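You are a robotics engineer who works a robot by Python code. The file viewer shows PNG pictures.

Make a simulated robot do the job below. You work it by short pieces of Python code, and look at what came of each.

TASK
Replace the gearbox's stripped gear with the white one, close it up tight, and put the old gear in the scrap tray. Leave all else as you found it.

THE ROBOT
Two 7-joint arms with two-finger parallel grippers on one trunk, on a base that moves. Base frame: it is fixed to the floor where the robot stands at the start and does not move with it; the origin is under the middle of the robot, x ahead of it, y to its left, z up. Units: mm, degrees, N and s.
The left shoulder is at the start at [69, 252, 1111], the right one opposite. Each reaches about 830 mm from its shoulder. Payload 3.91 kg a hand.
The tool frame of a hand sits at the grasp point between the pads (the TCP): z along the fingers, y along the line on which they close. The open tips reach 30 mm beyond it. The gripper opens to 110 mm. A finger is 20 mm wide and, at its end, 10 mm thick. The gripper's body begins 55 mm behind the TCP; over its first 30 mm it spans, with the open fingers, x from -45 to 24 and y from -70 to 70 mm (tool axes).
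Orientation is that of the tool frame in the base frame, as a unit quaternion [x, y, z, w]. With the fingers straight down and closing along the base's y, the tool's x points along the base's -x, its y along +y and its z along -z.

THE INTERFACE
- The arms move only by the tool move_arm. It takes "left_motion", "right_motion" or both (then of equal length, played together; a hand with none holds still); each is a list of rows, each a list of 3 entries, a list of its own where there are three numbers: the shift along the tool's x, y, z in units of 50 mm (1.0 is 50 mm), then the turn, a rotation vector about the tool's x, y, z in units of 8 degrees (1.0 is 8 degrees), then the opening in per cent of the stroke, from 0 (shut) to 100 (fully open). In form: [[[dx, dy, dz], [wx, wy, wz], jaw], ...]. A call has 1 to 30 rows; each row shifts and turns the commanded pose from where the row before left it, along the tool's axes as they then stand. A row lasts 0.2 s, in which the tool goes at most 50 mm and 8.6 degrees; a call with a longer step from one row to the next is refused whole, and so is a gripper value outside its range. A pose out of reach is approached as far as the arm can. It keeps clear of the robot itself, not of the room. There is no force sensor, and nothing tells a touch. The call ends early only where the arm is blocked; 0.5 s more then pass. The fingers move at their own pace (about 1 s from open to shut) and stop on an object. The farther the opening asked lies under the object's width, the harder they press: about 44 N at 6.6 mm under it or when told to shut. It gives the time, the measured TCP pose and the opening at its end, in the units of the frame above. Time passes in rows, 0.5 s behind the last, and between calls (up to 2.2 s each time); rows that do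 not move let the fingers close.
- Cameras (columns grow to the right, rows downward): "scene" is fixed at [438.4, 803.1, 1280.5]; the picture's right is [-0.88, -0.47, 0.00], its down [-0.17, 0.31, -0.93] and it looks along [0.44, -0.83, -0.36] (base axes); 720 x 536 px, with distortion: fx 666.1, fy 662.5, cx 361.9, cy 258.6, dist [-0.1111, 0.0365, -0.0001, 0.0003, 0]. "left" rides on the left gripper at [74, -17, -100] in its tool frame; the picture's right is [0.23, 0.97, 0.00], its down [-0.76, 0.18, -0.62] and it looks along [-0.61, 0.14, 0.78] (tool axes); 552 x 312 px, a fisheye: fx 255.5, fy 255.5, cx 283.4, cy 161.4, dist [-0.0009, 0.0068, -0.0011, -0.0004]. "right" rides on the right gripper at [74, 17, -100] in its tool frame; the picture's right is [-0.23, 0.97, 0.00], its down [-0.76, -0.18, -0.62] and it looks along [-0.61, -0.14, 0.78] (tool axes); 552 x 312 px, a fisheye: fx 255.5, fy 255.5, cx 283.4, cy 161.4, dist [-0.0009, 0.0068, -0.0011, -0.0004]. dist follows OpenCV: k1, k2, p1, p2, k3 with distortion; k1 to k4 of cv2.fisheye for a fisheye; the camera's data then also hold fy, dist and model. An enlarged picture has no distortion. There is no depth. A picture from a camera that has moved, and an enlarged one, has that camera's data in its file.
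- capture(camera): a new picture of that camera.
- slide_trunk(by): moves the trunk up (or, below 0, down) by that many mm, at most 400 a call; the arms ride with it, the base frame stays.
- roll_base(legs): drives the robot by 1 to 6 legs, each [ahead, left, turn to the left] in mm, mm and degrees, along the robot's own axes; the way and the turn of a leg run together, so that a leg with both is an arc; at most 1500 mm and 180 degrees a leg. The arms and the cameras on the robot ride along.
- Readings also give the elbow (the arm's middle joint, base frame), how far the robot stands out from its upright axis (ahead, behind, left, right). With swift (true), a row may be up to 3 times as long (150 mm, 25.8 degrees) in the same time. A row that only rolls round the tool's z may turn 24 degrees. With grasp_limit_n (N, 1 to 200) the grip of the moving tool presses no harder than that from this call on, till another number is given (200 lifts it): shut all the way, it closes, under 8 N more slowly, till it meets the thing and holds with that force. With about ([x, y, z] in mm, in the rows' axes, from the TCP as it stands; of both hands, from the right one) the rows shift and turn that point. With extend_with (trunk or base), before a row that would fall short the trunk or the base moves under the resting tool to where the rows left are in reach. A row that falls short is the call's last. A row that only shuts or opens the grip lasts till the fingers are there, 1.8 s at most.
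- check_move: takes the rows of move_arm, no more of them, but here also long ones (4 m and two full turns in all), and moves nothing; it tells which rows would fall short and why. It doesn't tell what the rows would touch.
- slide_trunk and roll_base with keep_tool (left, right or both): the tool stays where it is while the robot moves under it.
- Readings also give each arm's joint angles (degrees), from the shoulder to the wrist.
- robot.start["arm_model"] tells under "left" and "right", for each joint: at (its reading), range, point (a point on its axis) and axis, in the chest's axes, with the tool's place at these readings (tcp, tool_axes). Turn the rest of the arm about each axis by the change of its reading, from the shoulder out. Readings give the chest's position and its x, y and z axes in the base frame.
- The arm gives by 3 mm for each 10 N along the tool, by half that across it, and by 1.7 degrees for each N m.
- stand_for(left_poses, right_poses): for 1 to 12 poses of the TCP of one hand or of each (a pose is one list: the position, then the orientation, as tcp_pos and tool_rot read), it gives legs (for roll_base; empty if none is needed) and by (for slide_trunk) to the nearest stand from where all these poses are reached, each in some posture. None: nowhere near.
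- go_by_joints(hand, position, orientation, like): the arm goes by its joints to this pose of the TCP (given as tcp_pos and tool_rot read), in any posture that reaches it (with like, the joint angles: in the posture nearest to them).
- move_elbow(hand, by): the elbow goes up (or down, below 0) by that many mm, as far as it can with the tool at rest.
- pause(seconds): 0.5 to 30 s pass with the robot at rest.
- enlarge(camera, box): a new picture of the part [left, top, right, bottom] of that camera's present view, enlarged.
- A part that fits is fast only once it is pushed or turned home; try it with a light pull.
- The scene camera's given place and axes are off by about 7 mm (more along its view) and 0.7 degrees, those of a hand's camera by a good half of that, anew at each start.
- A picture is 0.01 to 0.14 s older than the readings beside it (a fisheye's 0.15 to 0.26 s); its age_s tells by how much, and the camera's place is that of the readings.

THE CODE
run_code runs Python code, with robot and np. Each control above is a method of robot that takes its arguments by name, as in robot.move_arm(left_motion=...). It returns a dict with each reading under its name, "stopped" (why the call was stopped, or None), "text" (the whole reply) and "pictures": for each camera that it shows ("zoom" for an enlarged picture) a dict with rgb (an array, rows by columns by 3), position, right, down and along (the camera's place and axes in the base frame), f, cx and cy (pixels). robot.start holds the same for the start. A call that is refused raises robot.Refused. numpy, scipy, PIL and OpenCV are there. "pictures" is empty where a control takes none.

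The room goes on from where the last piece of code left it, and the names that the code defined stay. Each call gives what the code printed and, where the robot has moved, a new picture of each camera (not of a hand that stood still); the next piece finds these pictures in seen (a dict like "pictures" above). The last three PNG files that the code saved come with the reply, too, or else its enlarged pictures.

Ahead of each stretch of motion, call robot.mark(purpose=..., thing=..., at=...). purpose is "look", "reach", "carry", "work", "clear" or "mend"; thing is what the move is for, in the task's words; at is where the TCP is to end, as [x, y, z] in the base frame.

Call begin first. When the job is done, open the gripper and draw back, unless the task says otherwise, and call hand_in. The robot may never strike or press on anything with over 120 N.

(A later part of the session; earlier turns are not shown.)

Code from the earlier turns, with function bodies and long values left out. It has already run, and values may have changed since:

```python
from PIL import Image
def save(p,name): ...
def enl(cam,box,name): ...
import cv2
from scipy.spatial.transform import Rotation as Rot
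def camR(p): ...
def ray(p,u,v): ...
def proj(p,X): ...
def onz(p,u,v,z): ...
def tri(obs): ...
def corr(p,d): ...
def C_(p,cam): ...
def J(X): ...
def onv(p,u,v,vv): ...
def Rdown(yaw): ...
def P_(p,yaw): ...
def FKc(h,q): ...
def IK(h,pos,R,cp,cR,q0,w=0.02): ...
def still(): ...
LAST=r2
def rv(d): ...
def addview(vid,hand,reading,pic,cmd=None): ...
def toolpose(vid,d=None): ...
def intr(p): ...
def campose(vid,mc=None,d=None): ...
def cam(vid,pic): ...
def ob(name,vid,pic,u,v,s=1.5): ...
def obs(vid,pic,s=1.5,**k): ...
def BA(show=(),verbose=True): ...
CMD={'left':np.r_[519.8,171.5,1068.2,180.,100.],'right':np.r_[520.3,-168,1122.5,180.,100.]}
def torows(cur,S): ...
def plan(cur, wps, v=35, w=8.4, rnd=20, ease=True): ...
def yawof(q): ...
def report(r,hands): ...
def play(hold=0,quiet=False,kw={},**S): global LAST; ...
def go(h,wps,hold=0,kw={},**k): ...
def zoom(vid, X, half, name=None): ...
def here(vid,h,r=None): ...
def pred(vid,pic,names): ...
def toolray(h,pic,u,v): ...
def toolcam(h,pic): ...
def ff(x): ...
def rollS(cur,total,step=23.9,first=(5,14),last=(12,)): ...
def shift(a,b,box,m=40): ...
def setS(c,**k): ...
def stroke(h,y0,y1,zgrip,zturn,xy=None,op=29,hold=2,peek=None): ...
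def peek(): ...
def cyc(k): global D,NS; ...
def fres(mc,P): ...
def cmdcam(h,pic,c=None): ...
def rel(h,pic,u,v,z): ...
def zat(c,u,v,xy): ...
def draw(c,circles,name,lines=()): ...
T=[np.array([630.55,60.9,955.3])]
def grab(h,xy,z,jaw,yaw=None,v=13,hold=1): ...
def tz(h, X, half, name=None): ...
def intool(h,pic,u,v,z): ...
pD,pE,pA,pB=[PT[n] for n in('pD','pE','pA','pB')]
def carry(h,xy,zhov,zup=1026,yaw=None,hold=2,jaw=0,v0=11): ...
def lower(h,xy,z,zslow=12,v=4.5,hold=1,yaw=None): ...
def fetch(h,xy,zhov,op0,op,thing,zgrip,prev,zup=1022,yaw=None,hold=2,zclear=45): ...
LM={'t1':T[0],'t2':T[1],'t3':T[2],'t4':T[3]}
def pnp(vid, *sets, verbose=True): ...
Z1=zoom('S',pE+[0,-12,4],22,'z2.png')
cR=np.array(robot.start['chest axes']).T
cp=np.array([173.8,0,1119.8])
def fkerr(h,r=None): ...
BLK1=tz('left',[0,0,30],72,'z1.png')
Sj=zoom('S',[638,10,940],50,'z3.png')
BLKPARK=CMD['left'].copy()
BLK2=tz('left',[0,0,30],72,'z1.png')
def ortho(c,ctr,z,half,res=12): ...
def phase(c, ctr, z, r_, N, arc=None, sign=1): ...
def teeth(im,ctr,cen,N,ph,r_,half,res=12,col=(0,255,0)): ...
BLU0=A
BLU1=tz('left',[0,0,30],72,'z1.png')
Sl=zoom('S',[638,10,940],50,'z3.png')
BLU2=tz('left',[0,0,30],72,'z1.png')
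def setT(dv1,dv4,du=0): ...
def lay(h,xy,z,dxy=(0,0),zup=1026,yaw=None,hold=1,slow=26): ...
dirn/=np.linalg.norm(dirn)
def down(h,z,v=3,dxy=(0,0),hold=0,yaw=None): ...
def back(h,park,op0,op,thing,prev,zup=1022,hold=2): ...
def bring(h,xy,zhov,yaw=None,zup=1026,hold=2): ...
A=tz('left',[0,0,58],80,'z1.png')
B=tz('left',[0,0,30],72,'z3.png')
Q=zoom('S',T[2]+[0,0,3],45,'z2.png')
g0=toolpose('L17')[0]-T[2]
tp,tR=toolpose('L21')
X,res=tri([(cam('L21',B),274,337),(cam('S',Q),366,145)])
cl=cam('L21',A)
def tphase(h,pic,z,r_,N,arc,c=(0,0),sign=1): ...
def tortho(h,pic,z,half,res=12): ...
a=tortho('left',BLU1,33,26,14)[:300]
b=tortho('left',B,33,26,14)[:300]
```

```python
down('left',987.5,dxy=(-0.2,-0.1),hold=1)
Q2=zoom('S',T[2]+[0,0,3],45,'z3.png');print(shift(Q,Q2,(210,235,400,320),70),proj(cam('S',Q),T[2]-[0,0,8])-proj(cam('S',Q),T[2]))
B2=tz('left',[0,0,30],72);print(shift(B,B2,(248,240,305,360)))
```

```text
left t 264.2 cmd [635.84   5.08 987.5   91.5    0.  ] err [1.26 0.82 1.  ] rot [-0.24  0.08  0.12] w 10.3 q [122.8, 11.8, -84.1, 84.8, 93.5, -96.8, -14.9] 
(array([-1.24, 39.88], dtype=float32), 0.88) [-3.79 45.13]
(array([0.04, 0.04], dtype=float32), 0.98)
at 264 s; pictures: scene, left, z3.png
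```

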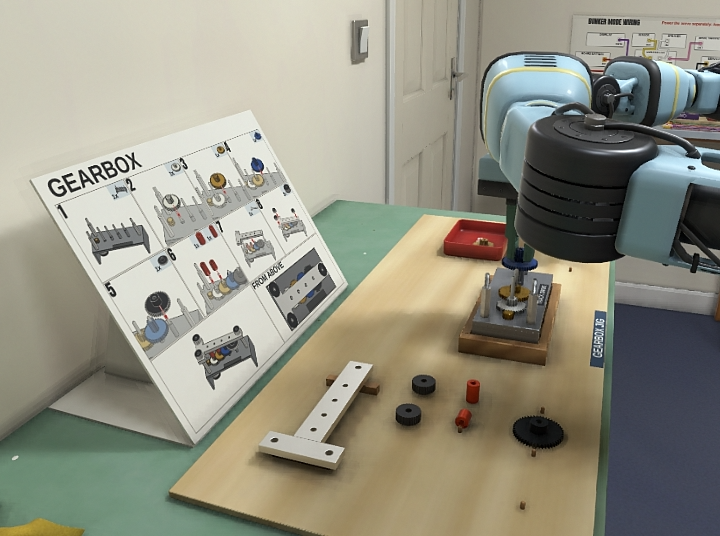

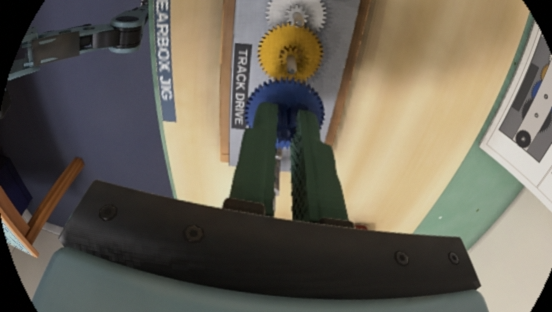

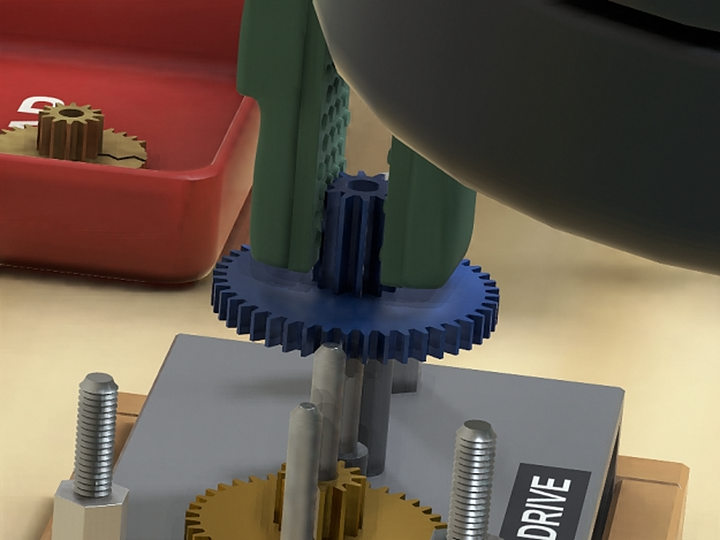

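```python
c=CMD['left'].copy()
go('left',[[c[0],c[1],973,c[3],0,7,2],[c[0],c[1],963.3,c[3],0,2.5]],hold=1)
B3=tz('left',[0,0,30],72,'z2.png');print(shift(B,B3,(248,240,305,310)),'tip2 vs pick',shift(BLU1,B3,(280,160,328,198)),'label',shift(BLU1,B3,(55,20,140,200)))
St=zoom('S',[638,10,940],50,'z3.png')
print('wheel vs pick',shift(Sl,St,(228,290,300,360)),'stud',shift(Sl,St,(115,255,160,290)))
```

```text
left t 265.8 cmd [635.84   5.08 963.3   91.5    0.  ] err [ 1.96  0.42 -0.1 ] rot [-0.08  0.24  0.28] w 10.3 q [120.5, 11.8, -85.2, 85.3, 91.4, -95.2, -14.7] 
(array([ 0.09, -0.01], dtype=float32), 0.98) tip2 vs pick (array([ 0.47, -4.12], dtype=float32), 0.98) label (array([-0.17, -4.79], dtype=float32), 0.99)
wheel vs pick (array([ 0.68, -1.62], dtype=float32), 0.96) stud (array([ 0.81, -1.6 ], dtype=float32), 0.94)
at 266 s; pictures: scene, left, z2.png, z3.png
```

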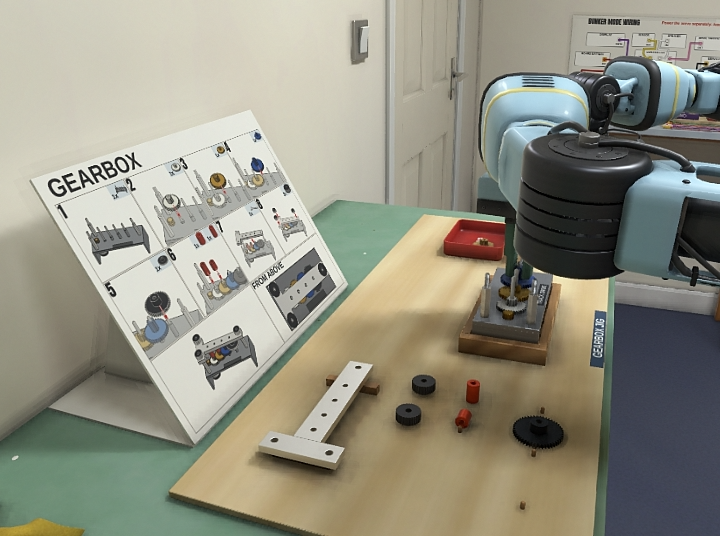

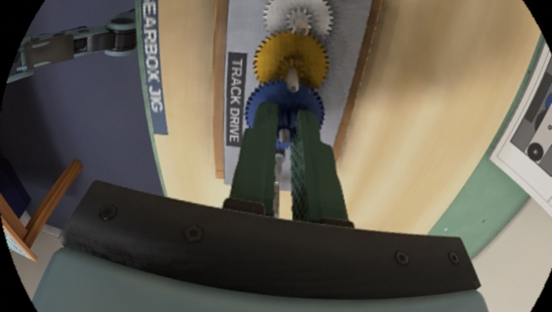

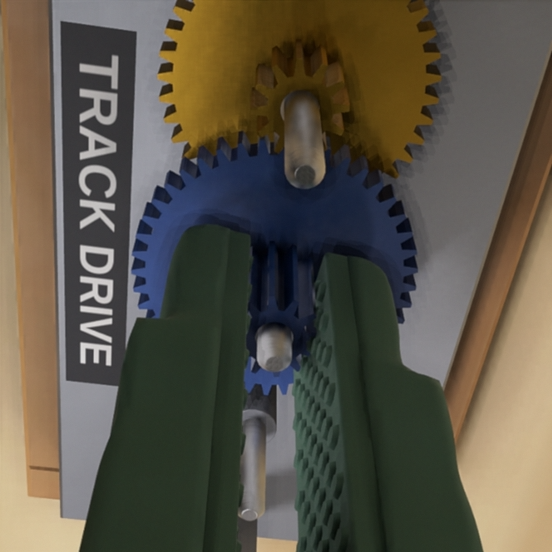

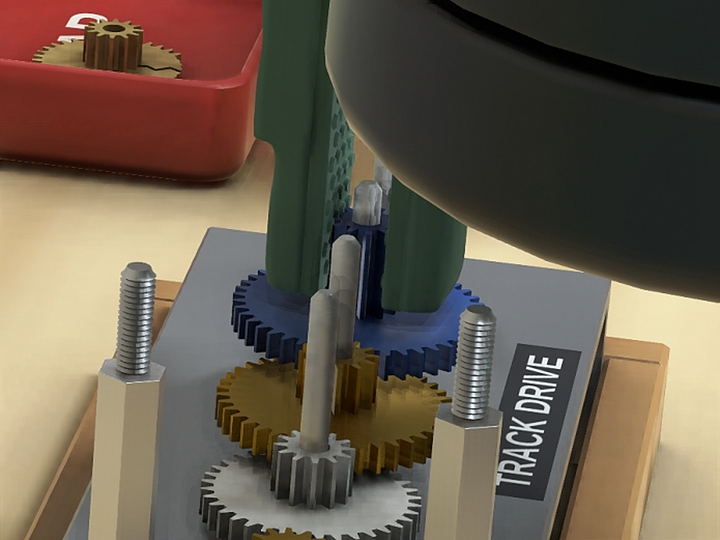

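```python
pk=BLKPARK.copy();pk[1]-=0.3
back('left',pk,21,26,'black gear','blue gear on its shaft')
B=tz('left',[0,0,30],72,'z1.png');print('peg',shift(BLK2,B,(305,10,370,80)),'gear',shift(BLK2,B,(215,112,340,175)));print(fkerr('left'))
```

```text
left t 270.1 cmd [544.37 242.03 906.3   97.8   26.  ] err [ 0.03 -0.03  1.5 ] rot [-0.08 -0.09  0.48] w 28.4 q [112.3, 56.7, -85.0, 124.0, 86.8, -91.4, -14.7] 
peg (array([ 2.07, -6.64], dtype=float32), 0.97) gear (array([ 1.39, -9.11], dtype=float32), 0.9)
[ 0.42 -0.2 ]
at 270 s; pictures: scene, left, z1.png
```

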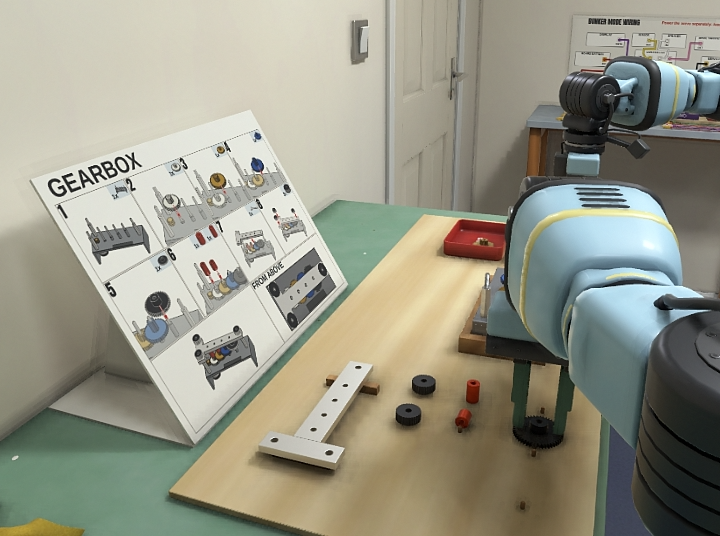

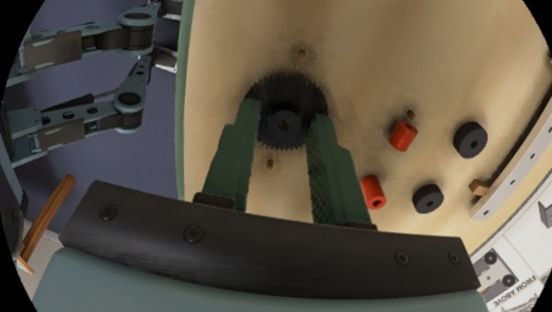

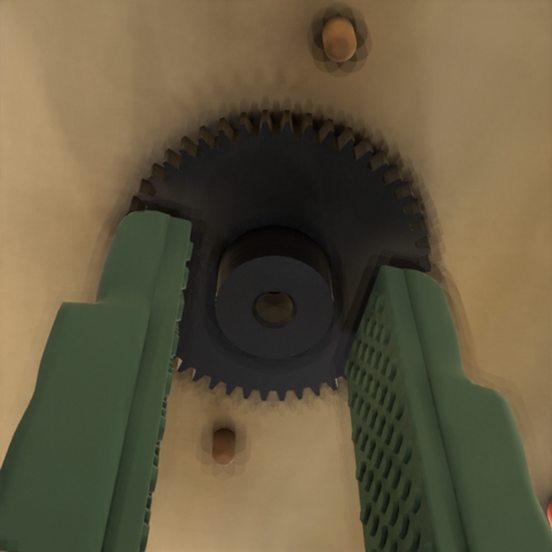

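```python
here('L22','left');pnp('L22',(B,dict(pB=(339.5,39),pA=(224,446))))
SPV=zoom('L22',pE+[2,-14,4],46,'z3.png');pred('L22',SPV,['pE'])
c=CMD['left'].copy()
play(left=[setS(c,y=c[1]+0.8,z=c[2]-0.5,jaw=22),setS(c,y=c[1]+0.8,z=c[2]-0.5,jaw=0)])
robot.mark(purpose='carry',thing='black gear, onto the fourth shaft',at=[float(T[3][0]),float(T[3][1]),970])
bring('left',T[3][:2]-[1.8,1.0],995)
here('L23','left')
A=tz('left',[0,0,58],80,'z1.png');pred('L23',A,['t2e','t3e']);print(fkerr('left'))
B=tz('left',[0,0,30],72);print('in hand vs park',shift(BLK2,B,(235,235,320,350)))
Q=zoom('S',T[3]+[0,0,3],45,'z2.png');pred('S',Q,['t1e','t2e','s1e','s2e'])
```

```text
L22 tool [544.72 241.57 907.83] minus cmd [ 0.34 -0.46  1.53] sd [0.18 0.22 0.44] res [0.47 0.53 0.34 0.01]
{'pE': (291.6, 182.9)}
left t 270.9 cmd [544.37 242.83 905.8   97.8    0.  ] err [0.83 1.57 0.6 ] rot [-0.09  0.08  0.48] w 17.1 q [112.1, 56.9, -85.1, 123.9, 86.7, -91.3, -15.0] 
left t 274.8 cmd [640.14 -24.32 995.    97.8    0.  ] err [ 1.66 -0.08  2.2 ] rot [-0.08 -0.09  0.48] w 17.1 q [124.6, 6.4, -84.3, 78.8, 94.3, -97.1, -8.8] 
{'t2e': (375.3, 2.7), 't3e': (323.0, 185.7)}
[1.38 0.97]
in hand vs park (array([0.33, 0.12], dtype=float32), 0.89)
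{'t1e': (281.8, 472.3), 't2e': (305.5, 411.2), 's1e': (72.1, 442.6), 's2e': (452.3, 489.7)}
at 275 s; pictures: scene, left, z3.png, z1.png, z2.png
```

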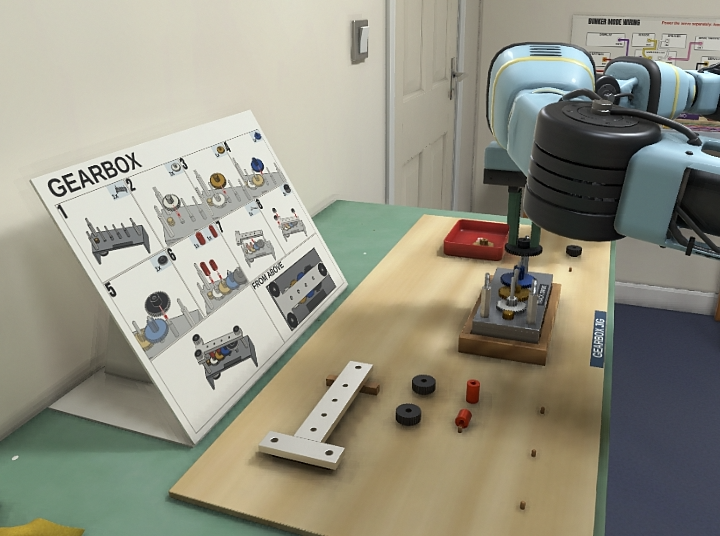

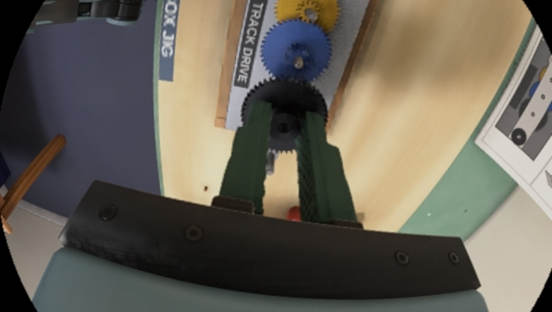

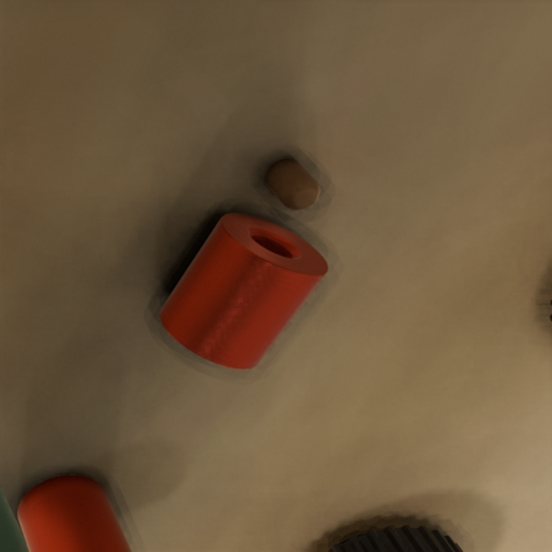

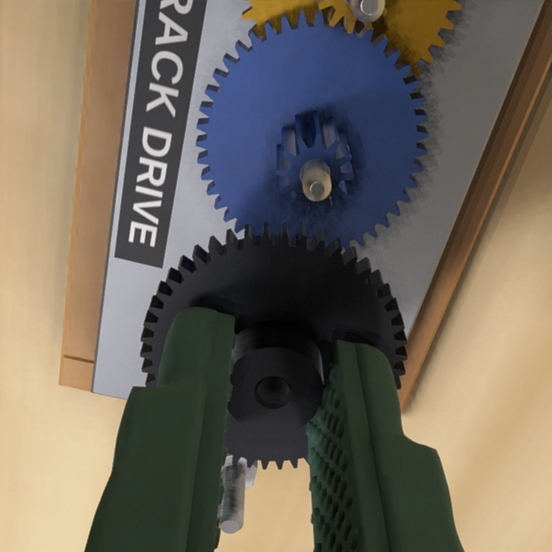

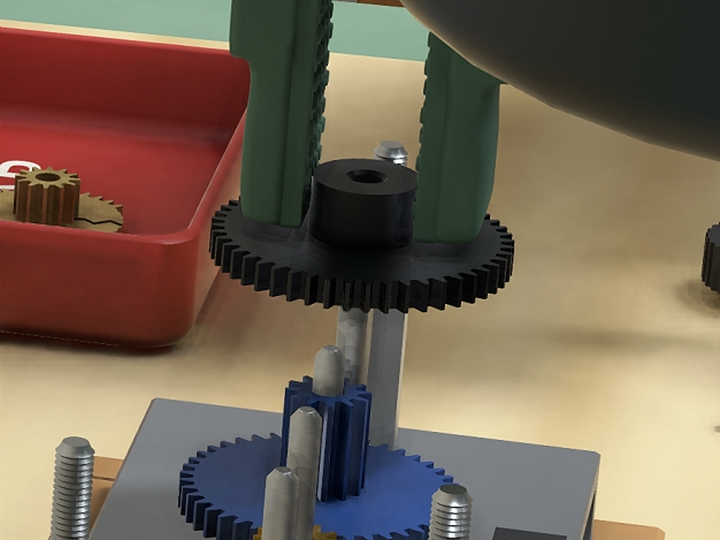

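```python
LM['s3']=np.r_[(T[3]+40.1*dirn)[:2],967.4]
pnp('L15',(BLK1,dict(t3=(327,150),t4=(271,346))));g0=toolpose('L15')[0]-T[3];print('at pick',g0)
e=pnp('L23',(A,dict(t2=(369,6,2),t3=(317,189),s3=(230,527,2.5))))
tp,tR=toolpose('L23');print('now',tp-T[3])
X,res=tri([(cam('L23',A),273,391),(cam('S',Q),367,176)]);print('bore',X-T[3],res,'in tool',(X-tp)@tR)
print('by tool',tp+tR@intool('left',A,273,391,23.0)-T[3])
cl=cam('L23',A)
print('blue pinion',phase(cl,T[2],947.4,6,12,(-30,210)),'blue wheel',phase(cl,T[2],931.1,22,44,(-30,60)),phase(cl,T[2],931.1,22,44,(120,170)))
for nm,p in (('pick',BLK1),('park',BLK2),('now',B)):
    print(nm,[tphase('left',p,32.3,24,48,a) for a in((-75,-25),(25,75))])
```

```text
L15 tool [642.21 -22.74 970.67] minus cmd [1.07 0.56 1.19] sd [0.18 0.25 0.5 ] res [ 0.4   1.45 -0.41 -1.41]
at pick [ 0.27  0.58 15.72]
L23 tool [641.48 -23.46 997.11] minus cmd [1.34 0.86 2.11] sd [0.2  0.2  0.49] res [ 0.17 -0.29  0.74 -0.21  0.35 -0.29]
now [-0.46 -0.14 42.16]
bore [-0.69  0.26 20.39] [0.03, 0.03] in tool [ 0.47 -0.2  21.77]
by tool [-0.37 -0.44 19.16]
blue pinion (26.65, 0.17) blue wheel (2.69, 0.23) (4.86, 0.45)
pick [(5.54, 0.62), (5.38, 0.61)]
park [(0.17, 0.41), (5.32, 0.41)]
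now [(5.46, 0.68), (5.45, 0.55)]
at 275 s; pictures: none, as the robot has not moved
```

```python
a=ortho(cam('L16',BLU0),T[2]+[0.6,1.1,0],947.7,10,24);b=ortho(cam('L23',A),T[2],947.4,10,24)
Image.fromarray(np.clip(np.hstack([a,b])*1.6,0,255).astype(np.uint8)).save('z1.png')
down('left',986,dxy=(0.5,0.45),hold=1)
Q2=zoom('S',T[3]+[0,0,3],45,'z3.png');print(shift(Q,Q2,(210,225,400,310),70),proj(cam('S',Q),T[3]-[0,0,9])-proj(cam('S',Q),T[3]))
B2=tz('left',[0,0,30],72,'z2.png');print(shift(B,B2,(235,235,320,350)))
```

```text
left t 276.3 cmd [640.64 -23.87 986.    97.8    0.  ] err [1.56 1.17 2.2 ] rot [-0.16 -0.01  0.48] w 17.1 q [123.7, 6.6, -84.7, 79.3, 93.6, -96.4, -8.7] 
(array([-6.5 , 51.78], dtype=float32), 0.89) [-4.22 49.43]
(array([-0.11,  0.02], dtype=float32), 0.99)
at 276 s; pictures: scene, left, z1.png, z3.png, z2.png
```

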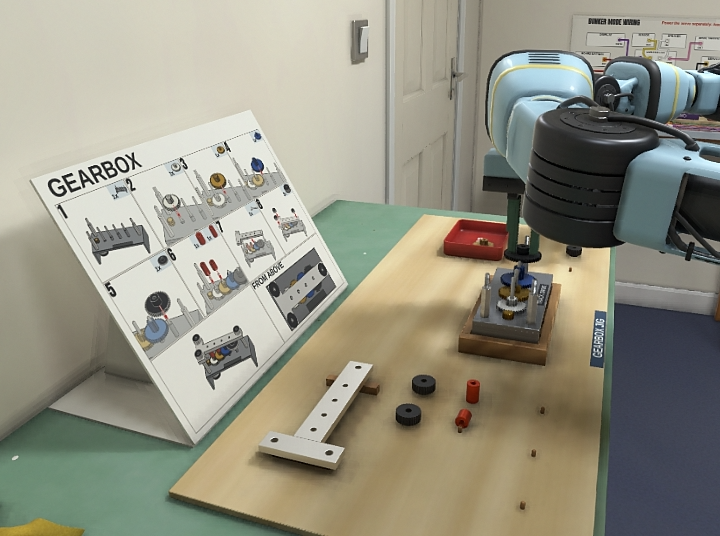

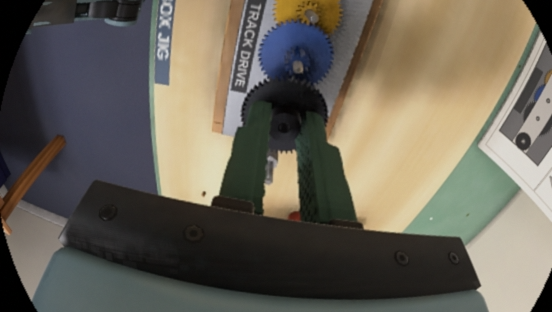

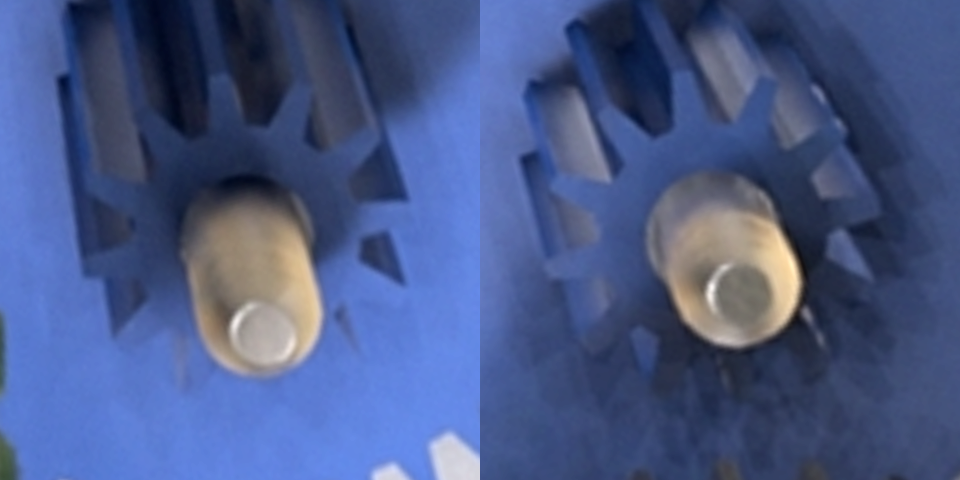

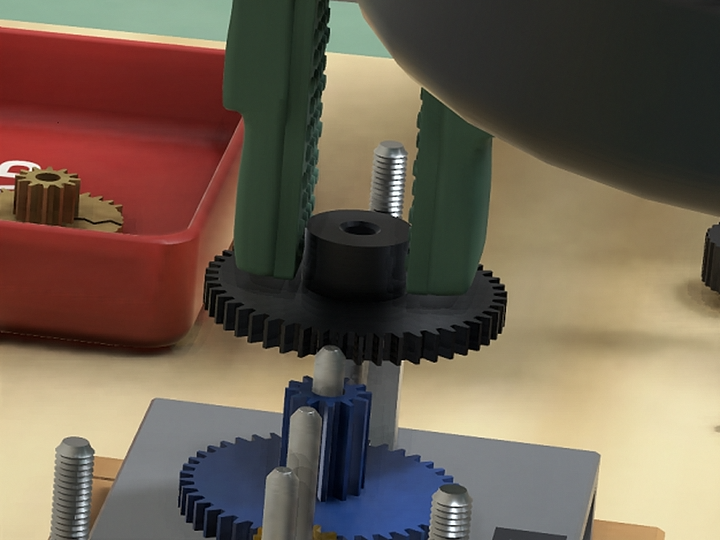

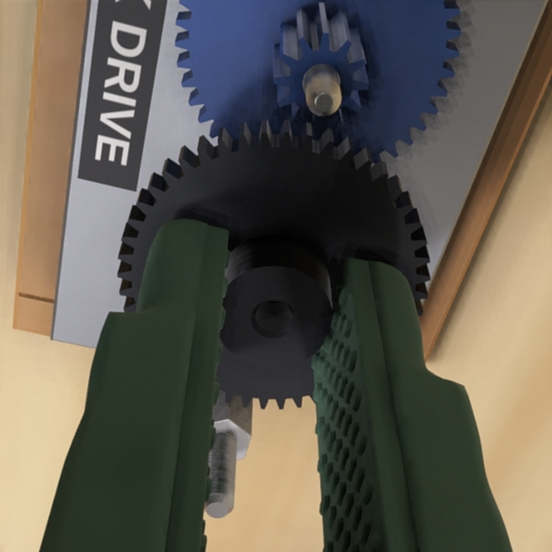

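```python
c=CMD['left'].copy()
go('left',[[c[0],c[1],979,c[3],0,2.5,1],[c[0],c[1],968.4,c[3],0,4]],hold=1)
B3=tz('left',[0,0,30],72,'z2.png');print(shift(B,B3,(235,235,320,290)),'tip3 vs pick',shift(BLK1,B3,(300,110,355,168)),'label',shift(BLK1,B3,(55,120,140,230)))
St=zoom('S',[638,10,940],50,'z3.png')
print('wheel vs pick',shift(Sj,St,(240,215,310,275)),'stud',shift(Sj,St,(115,255,160,290)))
```

```text
left t 278.0 cmd [640.64 -23.87 968.4   97.8    0.  ] err [ 2.56 -0.03  1.5 ] rot [-0.09  0.08  0.48] w 17.1 q [122.0, 6.7, -85.5, 79.6, 92.1, -95.2, -8.7] 
(array([-0.31, -0.25], dtype=float32), 0.96) tip3 vs pick (array([ 2.53, -0.02], dtype=float32), 0.94) label (array([ 1.02, -2.03], dtype=float32), 0.99)
wheel vs pick (array([ 1.05, -0.04], dtype=float32), 0.98) stud (array([ 0.44, -0.74], dtype=float32), 0.96)
at 278 s; pictures: scene, left, z2.png, z3.png
```

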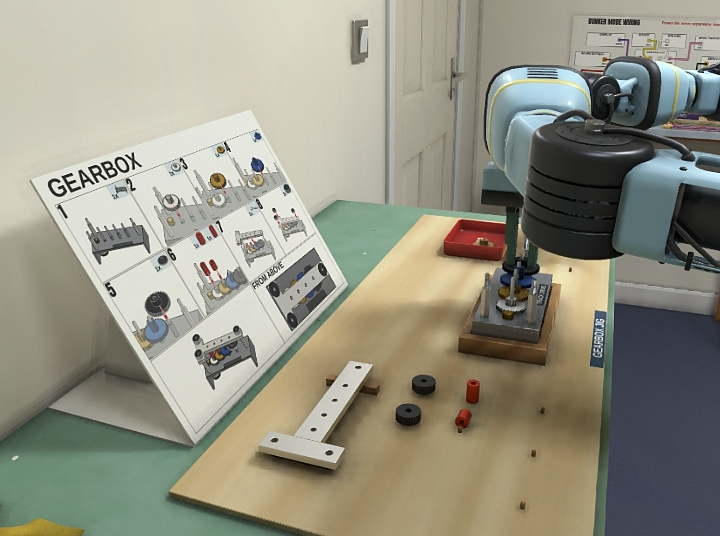

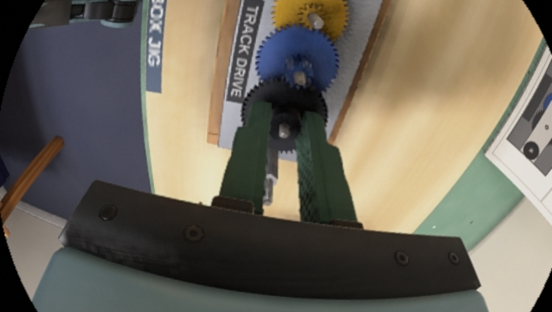

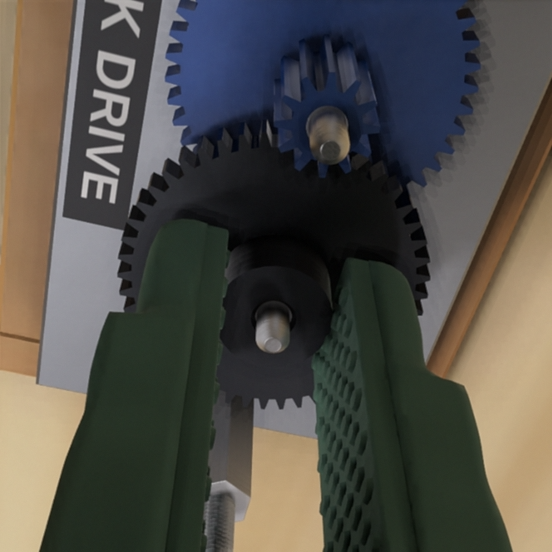

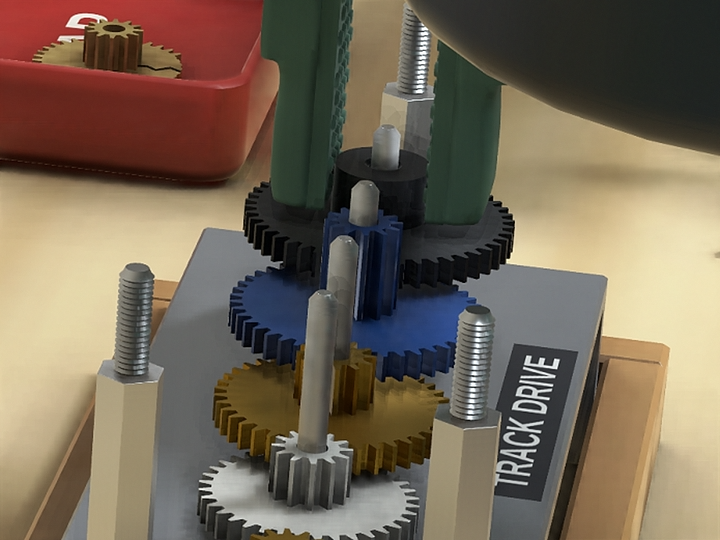

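```python
Z2=zoom('S',pE+[0,-12,4],22,'z2.png');print('unmoved?',shift(Z1,Z2,(220,100,480,410)))
F0,res=tri([(cam('S',Z1),325,314),(cam('L22',SPV),272,241)]);print(F0,res,onz(cam('S',Z1),325,314,877.6),onz(cam('L22',SPV),272,241,877.6))
def drawP(c,Ps,name):
    im=np.ascontiguousarray(np.asarray(c['rgb']).astype(np.uint8)).copy()
    for p in proj(c,np.vstack(Ps)): cv2.circle(im,(int(p[0]*16),int(p[1]*16)),12,(0,255,0),-1,cv2.LINE_AA,4)
    Image.fromarray(im).save(name)
def ring(C,ax,r_,n=50):
    ax=np.array(ax,float)/np.linalg.norm(ax);a=np.cross(ax,[0.3,0.5,0.81]);a/=np.linalg.norm(a);b=np.cross(ax,a);t=np.linspace(0,2*np.pi,n)[:,None]
    return C+r_*(np.cos(t)*a+np.sin(t)*b)
F0=onz(cam('S',Z1),325,314,877.6)
psi=96;ax=np.array([np.cos(np.radians(psi)),np.sin(np.radians(psi)),0])
drawP(cam('S',Z1),[ring(F0,ax,7),ring(F0-14.5*ax,ax,7)],'z1.png');drawP(cam('L22',SPV),[ring(F0,ax,7),ring(F0-14.5*ax,ax,7)],'z3.png')
def Rt(yaw,th): return Rdown(yaw)@rv([0,th,0])
q0=np.array(LAST['left_joint angles'])
for al in (25,30,35,40):
    R=Rt(psi,al);p=F0-7.2*ax-R@[-4,0,27]
    print(al,*IK('left',p,R,cp,cR,q0))
    R=Rt(187.8,al-90);p=np.r_[T[1][:2],950]-R@[-4,0,27]
    print('  ',al-90,*IK('left',p,R,cp,cR,q0+[0,0,0,0,0,40,90]))
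    R=Rt(97.8,al-90);p=np.r_[T[1][:2],950]-R@[-4,0,27]
    print('  y',al-90,*IK('left',p,R,cp,cR,q0+[0,0,0,0,0,40,0]))
```

```text
unmoved? (array([0.24, 0.04], dtype=float32), 1.0)
[615.9  268.62 877.32] [0.1, 0.1] [615.88 268.89 877.6 ] [615.56 268.75 877.6 ]
25 [ 122.56   38.55 -100.53  103.76   82.54 -104.91  -19.57] 0.005968951774402933 [ 469.72  436.37 1122.1 ]
   -65 [ 131.21    8.57 -113.97  123.95   34.79 -104.19  126.78] 0.019554026787303724 [ 519.46  274.53 1168.88]
  y -65 [ 93.2   46.67 -69.5  108.71 109.76 -39.39 -40.01] 0.01536350194685962 [ 419.91  474.82 1011.4 ]
30 [ 123.42   35.48 -103.11  102.34   82.16 -107.55  -18.23] 0.0055052624731062455 [ 478.89  421.41 1125.69]
   -60 [ 132.05   10.24 -111.54  123.51   39.8  -100.69  124.56] 0.01872215717297694 [ 517.62  283.73 1174.64]
  y -60 [ 98.88  46.36 -73.94 108.92 107.01 -41.43 -34.62] 0.012560324445734896 [ 429.4   472.99 1031.85]
35 [ 124.08   32.4  -105.7   100.75   81.93 -110.08  -17.06] 0.005065248918429245 [ 487.3   405.95 1128.46]
   -55 [ 132.99   11.73 -109.49  122.63   45.06  -97.16  122.18] 0.017758947990767868 [ 515.43  292.03 1180.76]
  y -55 [103.72  45.44 -77.35 108.84 104.55 -44.33 -29.79] 0.010162400235159725 [ 438.41  468.62 1049.56]
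40 [ 124.53   29.32 -108.27   99.     81.8  -112.53  -16.08] 0.004656530262243124 [ 494.88  390.15 1130.24]
   -50 [ 133.99   13.06 -107.81  121.34   50.52  -93.66  119.55] 0.016663758839979025 [ 513.01  299.41 1186.97]
  y -50 [107.86  44.05 -79.98 108.47 102.55 -47.84 -25.62] 0.008310176186191653 [ 447.15  462.18 1065.21]
at 278 s; pictures: z2.png, z1.png, z3.png
```

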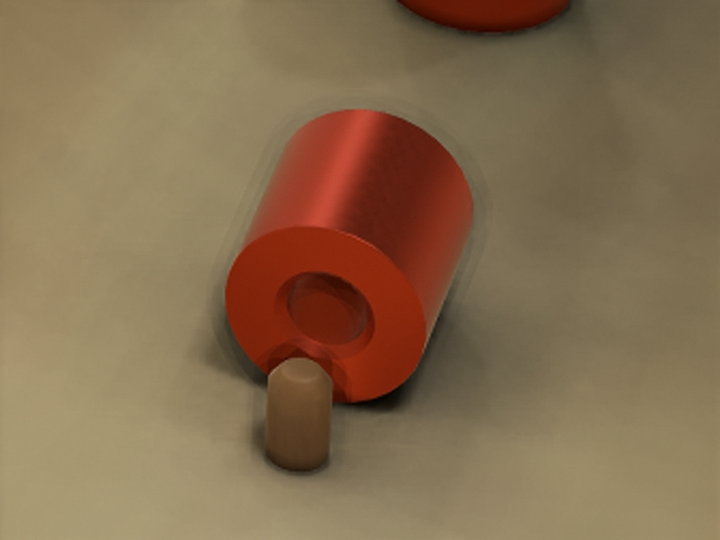

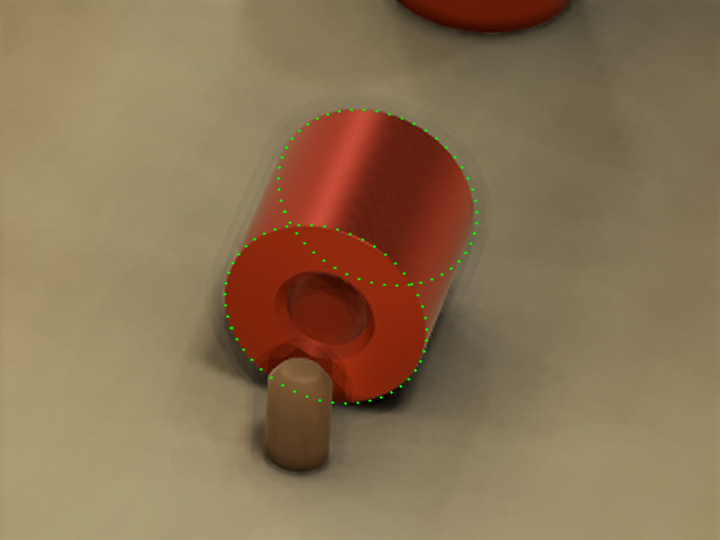

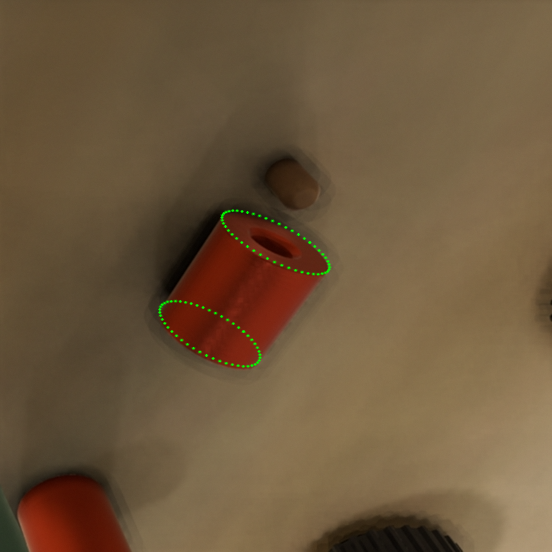

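```python
psi=96.3;ax=np.array([np.cos(np.radians(psi)),np.sin(np.radians(psi)),0]);SC=np.array([615.8,268.8,877.5])-7.2*ax
OFF=np.array([-4.,0,26.9])
# state: x,y,z of the held point, yaw, jaw, lean
def tcp6(s): R=Rt(s[3],s[5]);return s[:3]-R@OFF,R
def to6(c): return np.r_[c[:3]+Rdown(c[3])@OFF,c[3],c[4],0.]
def plan6(cur,wps,w=7.5):
    # wps: [x,y,z,yaw,jaw,lean,speed,round]
    P=[np.array(cur,float)]+[np.array(a[:6],float) for a in wps];sp=[a[6] for a in wps];pts=[P[0]];vv=[]
    for i in range(1,len(P)):
        a,b=P[i-1],P[i];st=pts[-1]
        if i<len(P)-1:
            c=P[i+1];la=np.linalg.norm((b-a)[:3])+1e-9;lc=np.linalg.norm((c-b)[:3])+1e-9;rr=wps[i-1][7]
            s=b+(a-b)*min(rr/la,.5);e=b+(c-b)*min(rr/lc,.5)
            for t in np.linspace(0,1,21)[1:]: pts.append(st+(s-st)*t);vv.append(sp[i-1])
            for t in np.linspace(0,1,21)[1:]: pts.append((1-t)**2*s+2*t*(1-t)*b+t*t*e);vv.append(sp[i-1]*(1-t)+sp[i]*t)
        else:
            for t in np.linspace(0,1,21)[1:]: pts.append(st+(b-st)*t);vv.append(sp[i-1])
    pts=np.array(pts);d=np.diff(pts,axis=0)
    cost=np.maximum(np.maximum(np.linalg.norm(d[:,:3],axis=1)/vv,np.hypot(d[:,3],d[:,5])/w),1e-6)
    Tt=np.r_[0,np.cumsum(cost)];tot=Tt[-1];n=max(1,int(np.ceil(tot+(1 if tot>1 else 0))));wt=np.ones(n)
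    if n>2: wt[0]=wt[-1]=.5
    return [np.array([np.interp(t,Tt,pts[:,j]) for j in range(6)]) for t in np.cumsum(wt)/wt.sum()*tot]
def rows6(cur,S):
    rows=[];p,R=tcp6(cur)
    for s in S:
        p2,R2_=tcp6(s)
        rows.append([[float(v) for v in R.T@(p2-p)/50],[float(v) for v in np.degrees(Rot.from_matrix(R.T@R2_).as_rotvec())/8],float(s[4])]);p,R=p2,R2_
    return rows
def play6(S,hold=0):
    global C6,LAST
    S=list(S)+[S[-1]]*hold
    for i in range(0,len(S),30):
        r=robot.move_arm(left_motion=rows6(C6,S[i:i+30]));LAST=r;C6=S[i:i+30][-1].copy()
        if r['stopped']: print(r['text']);raise RuntimeError('stopped')
    p,R=tcp6(C6);CMD['left']=np.r_[p,C6[3],C6[4]]
    print('t',r['t'],'C6',C6,'err',np.array(r['left_tcp_pos'])-p,'rot',np.degrees(Rot.from_matrix(Rot.from_quat(r['left_tool_rot']).as_matrix()@R.T).as_rotvec()),'w',r['left_grip_width'],'q',r['left_joint angles'])
c=CMD['left'].copy()
robot.mark(purpose='clear',thing='black gear on its shaft',at=[float(c[0]),float(c[1]),1025])
C6=to6(setS(c,jaw=26))
x,y=SC[:2]-[0,1.2]
S=plan6(C6,[[C6[0],C6[1],1000,C6[3],26,0,17,12],[x,y,985,psi,24,30,40,40],[x,y,SC[2]+14,psi,24,35,20,0]])
chk=robot.check_move(left_motion=rows6(C6,S+[np.r_[x,y,SC[2],psi,24,35]]))['text'];print(len(S),chk)
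if 'every row' in chk:
    play(quiet=True,left=[setS(c,jaw=26)])
    robot.mark(purpose='mend',thing='second red spacer, fallen on its side',at=[float(v) for v in tcp6(np.r_[x,y,SC[2],psi,24,35])[0]])
    play6(S,hold=2)
    here('L24','left')
    A=zoom('L24',SC,50,'z1.png');pred('L24',A,['pE'])
    Q=zoom('S',SC+[0,0,8],32,'z2.png')
```

```text
16 every row is in reach
t 282.3 C6 [616.59 260.44 891.5   96.3   24.    35.  ] err [0.98 1.54 0.67] rot [-0.32  0.12  0.54] w 26.9 q [135.1, 29.1, -118.7, 100.3, 91.2, -101.0, -16.8]
{'pE': (296.6, 175.1)}
at 282 s; pictures: scene, left, z1.png, z2.png
```

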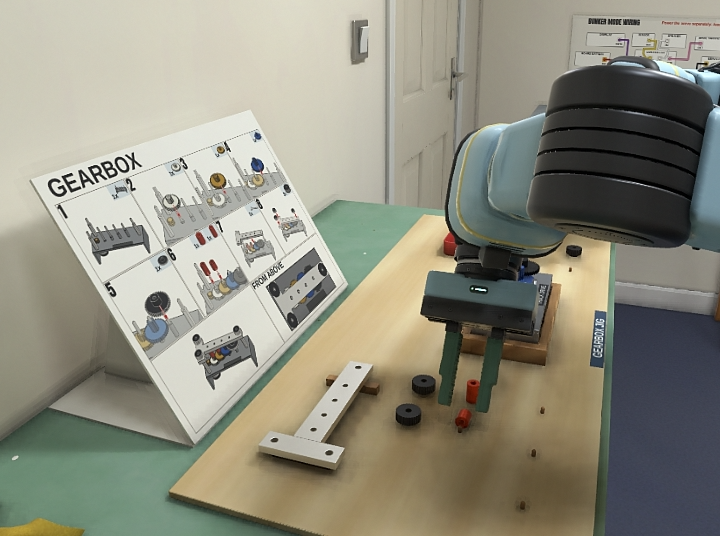

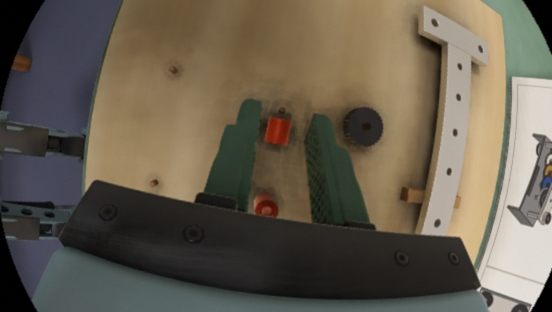

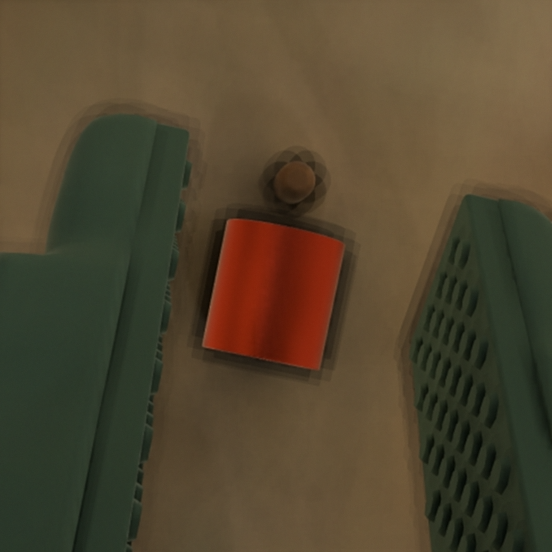

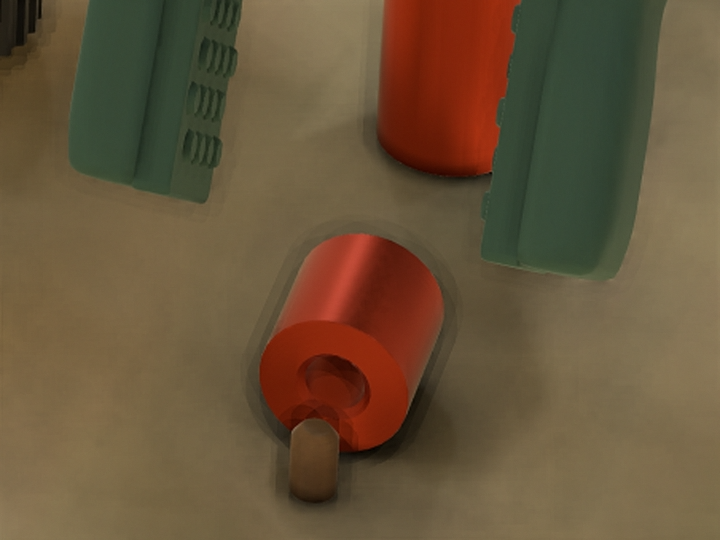

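```python
e=pnp('L24',(A,dict(pE=(295,182))))
cl=cam('L24',A);K=np.array([onz(cl,*uv,877.5) for uv in[(227,219),(344,239),(320,370),(202,347)]]);ctr=K.mean(0);print(ctr,SC)
d=(K[0]+K[1]-K[2]-K[3]);print('axis',np.degrees(np.arctan2(d[1],d[0])))
tp,tR=toolpose('L24');cq=cam('S',Q)
for sg in(-1,1): print(proj(cq,tp+tR@[-9,sg*(26.9/2+1.3),29.8]))
print('px/mm',proj(cq,SC+[0,0,1])-proj(cq,SC))
print('held point',tp+tR@OFF,'minus spacer',tp+tR@OFF-ctr)
```

```text
L24 tool [618.91 250.34 916.15] minus cmd [0.99 1.97 0.32] sd [0.19 0.2  0.59] res [ 0.12 -0.51]
[616.66 261.35 877.5 ] [616.59 261.64 877.5 ]
axis 97.42507957907014
[512.18 279.62]
[197.28 214.94]
px/mm [ 0.51 -9.11]
held point [617.41 262.29 891.77] minus spacer [ 0.75  0.94 14.27]
at 282 s; pictures: none, as the robot has not moved
```

```python
t=np.r_[C6[0]-0.75,C6[1]-0.9,C6[2]-14.4,96.8,20,35]
S=plan6(C6,[list(t)+[4.5,0]])
play6(S+[t,np.r_[t[:4],0,35]],hold=1)
here('L25','left')
SPH=tz('left',OFF,46,'z1.png');pred('L25',SPH,['pE'])
Q2=zoom('S',SC+[0,0,8],32,'z2.png')
```

```text
t 284.3 C6 [615.84 259.54 877.1   96.8    0.    35.  ] err [0.12 0.22 1.47] rot [-0.19  0.11  0.38] w 12.2 q [133.6, 28.8, -119.0, 100.3, 90.3, -100.2, -15.4]
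{'pE': (318.8, 137.9)}
at 284 s; pictures: scene, left, z1.png, z2.png
```

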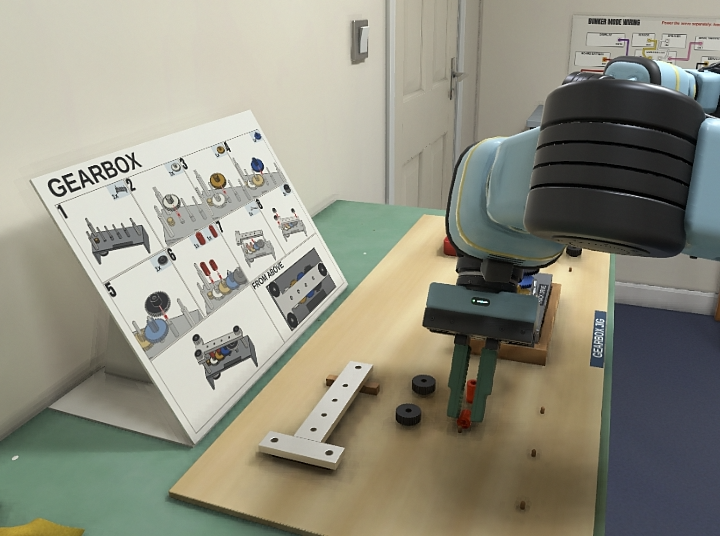

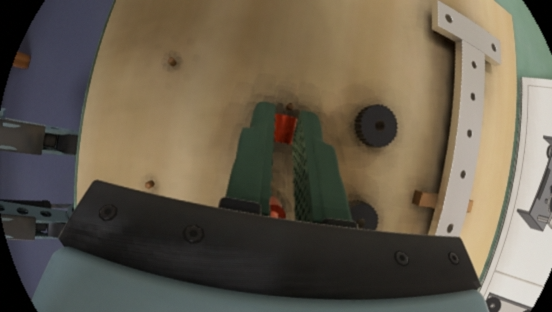

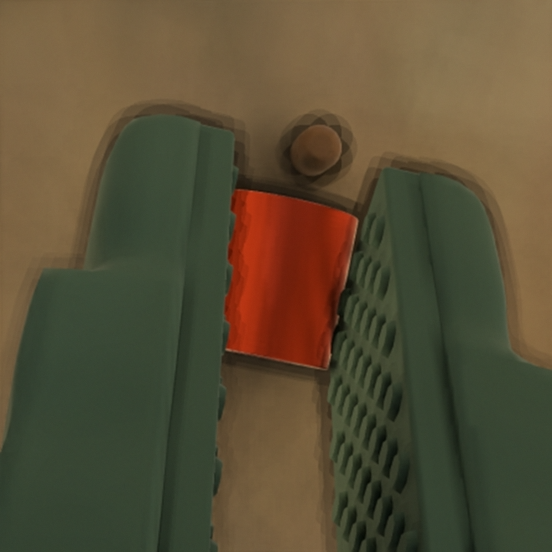

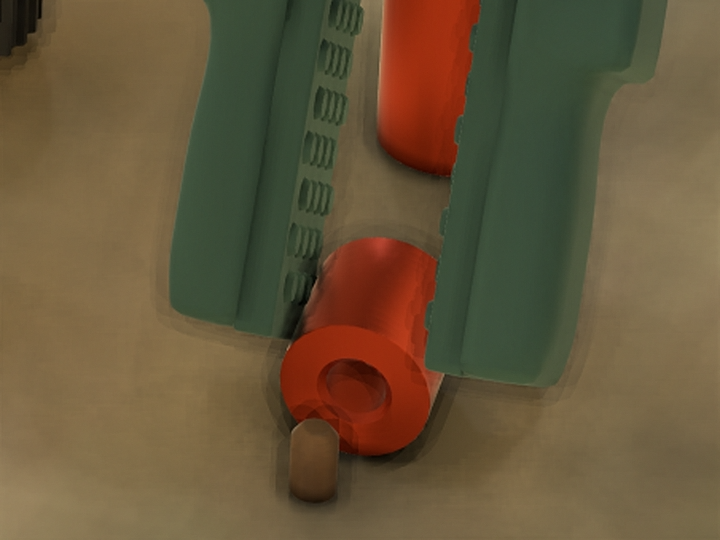

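```python
e=pnp('L25',(SPH,dict(pE=(316,150))))
tp,tR=toolpose('L25');cq=cam('S',Q2)
Fn=onz(cq,354,390,877.5);print('near face',Fn)
axw=tR@np.array([np.cos(np.radians(35)),0,-np.sin(np.radians(35))]);print('axis in world',axw)
Cw=Fn-7.25*axw;print('centre in tool',(Cw-tp)@tR)
tc_=dict(toolcam('left',SPH),rgb=SPH['rgb']);axt=np.array([np.cos(np.radians(35)),0,-np.sin(np.radians(35))]);Ct=(Cw-tp)@tR
drawP(tc_,[ring(Ct+7.25*axt,axt,7),ring(Ct-7.25*axt,axt,7)],'z1.png')
drawP(cq,[ring(Fn,axw,7),ring(Fn-14.5*axw,axw,7),np.array([tp+tR@[a,sg*(6.1+1.3),29.8] for a in(-9,9) for sg in(-1,1)])],'z2.png')
x,y=T[1][:2]-[1.3,0.8]
S=plan6(C6,[[C6[0],C6[1],900,96.8,0,35,8,8],[C6[0]-5,C6[1]-20,1000,125,0,0,35,40],[x,y,1000,187.8,0,-55,35,14],[x,y,972,187.8,0,-55,10,2],[x,y,966,187.8,0,-55,4,0]])
print(len(S),robot.check_move(left_motion=rows6(C6,S[1::2]+[S[-1],np.r_[x,y,945,187.8,0,-55]]))['text'])
```

```text
L25 tool [616.67 248.81 903.08] minus cmd [-0.61  1.34  1.65] sd [0.17 0.18 0.59] res [ 0.16 -0.66]
near face [614.04 268.49 877.5 ]
axis in world [-0.04  0.34  0.94]
centre in tool [-4.22 -0.06 36.49]
24 every row is in reach
at 284 s; pictures: scene, z1.png, z2.png
```

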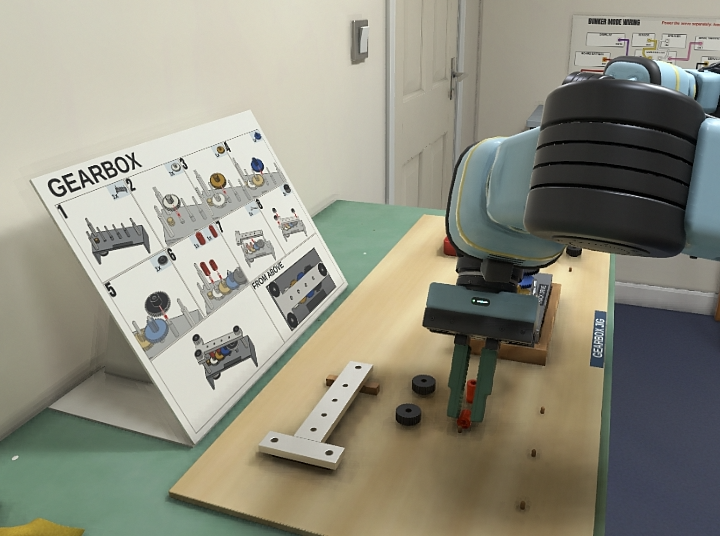

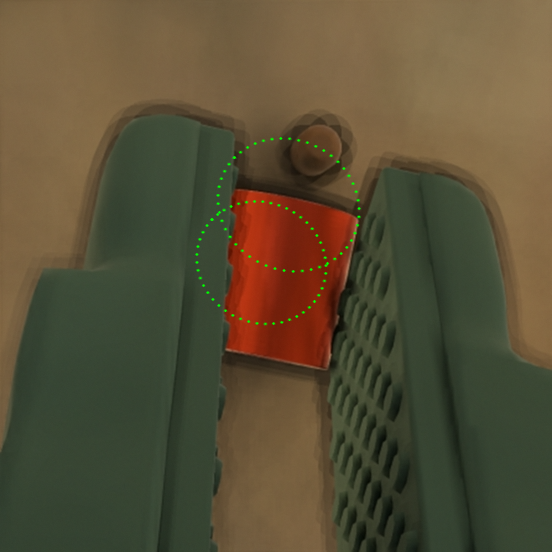

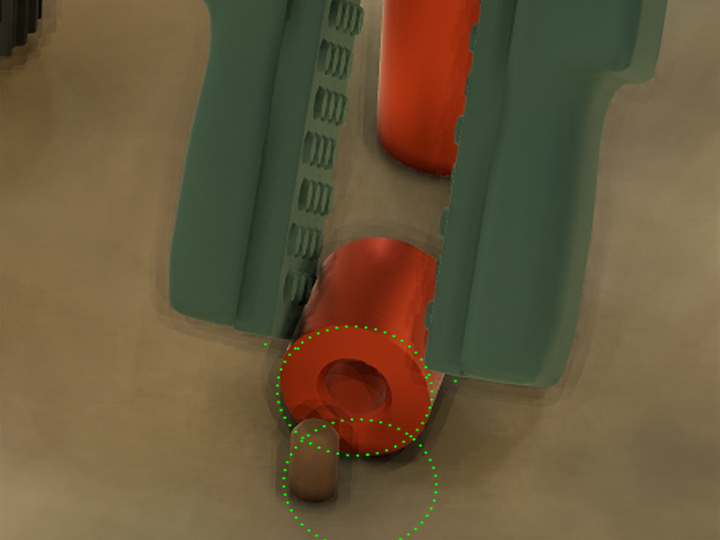

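```python
axt=np.array([np.cos(np.radians(35)),0,np.sin(np.radians(35))]);axw=tR@axt;print(axw,Rt(187.8,-55)@axt)
Cw=Fn-7.25*axw;Ct=(Cw-tp)@tR;print('centre in tool',Ct)
drawP(tc_,[ring(Ct+7.25*axt,axt,7),ring(Ct-7.25*axt,axt,7)],'z1.png')
drawP(cq,[ring(Fn,axw,7),ring(Fn-14.5*axw,axw,7),np.array([tp+tR@[a,sg*(6.1+1.3),29.8] for a in(-9,9) for sg in(-1,1)])],'z2.png')
```

```text
[-0.13  0.99 -0.  ] [ 0. -0. -1.]
centre in tool [-4.22 -0.06 28.17]
at 284 s; pictures: z1.png, z2.png
```

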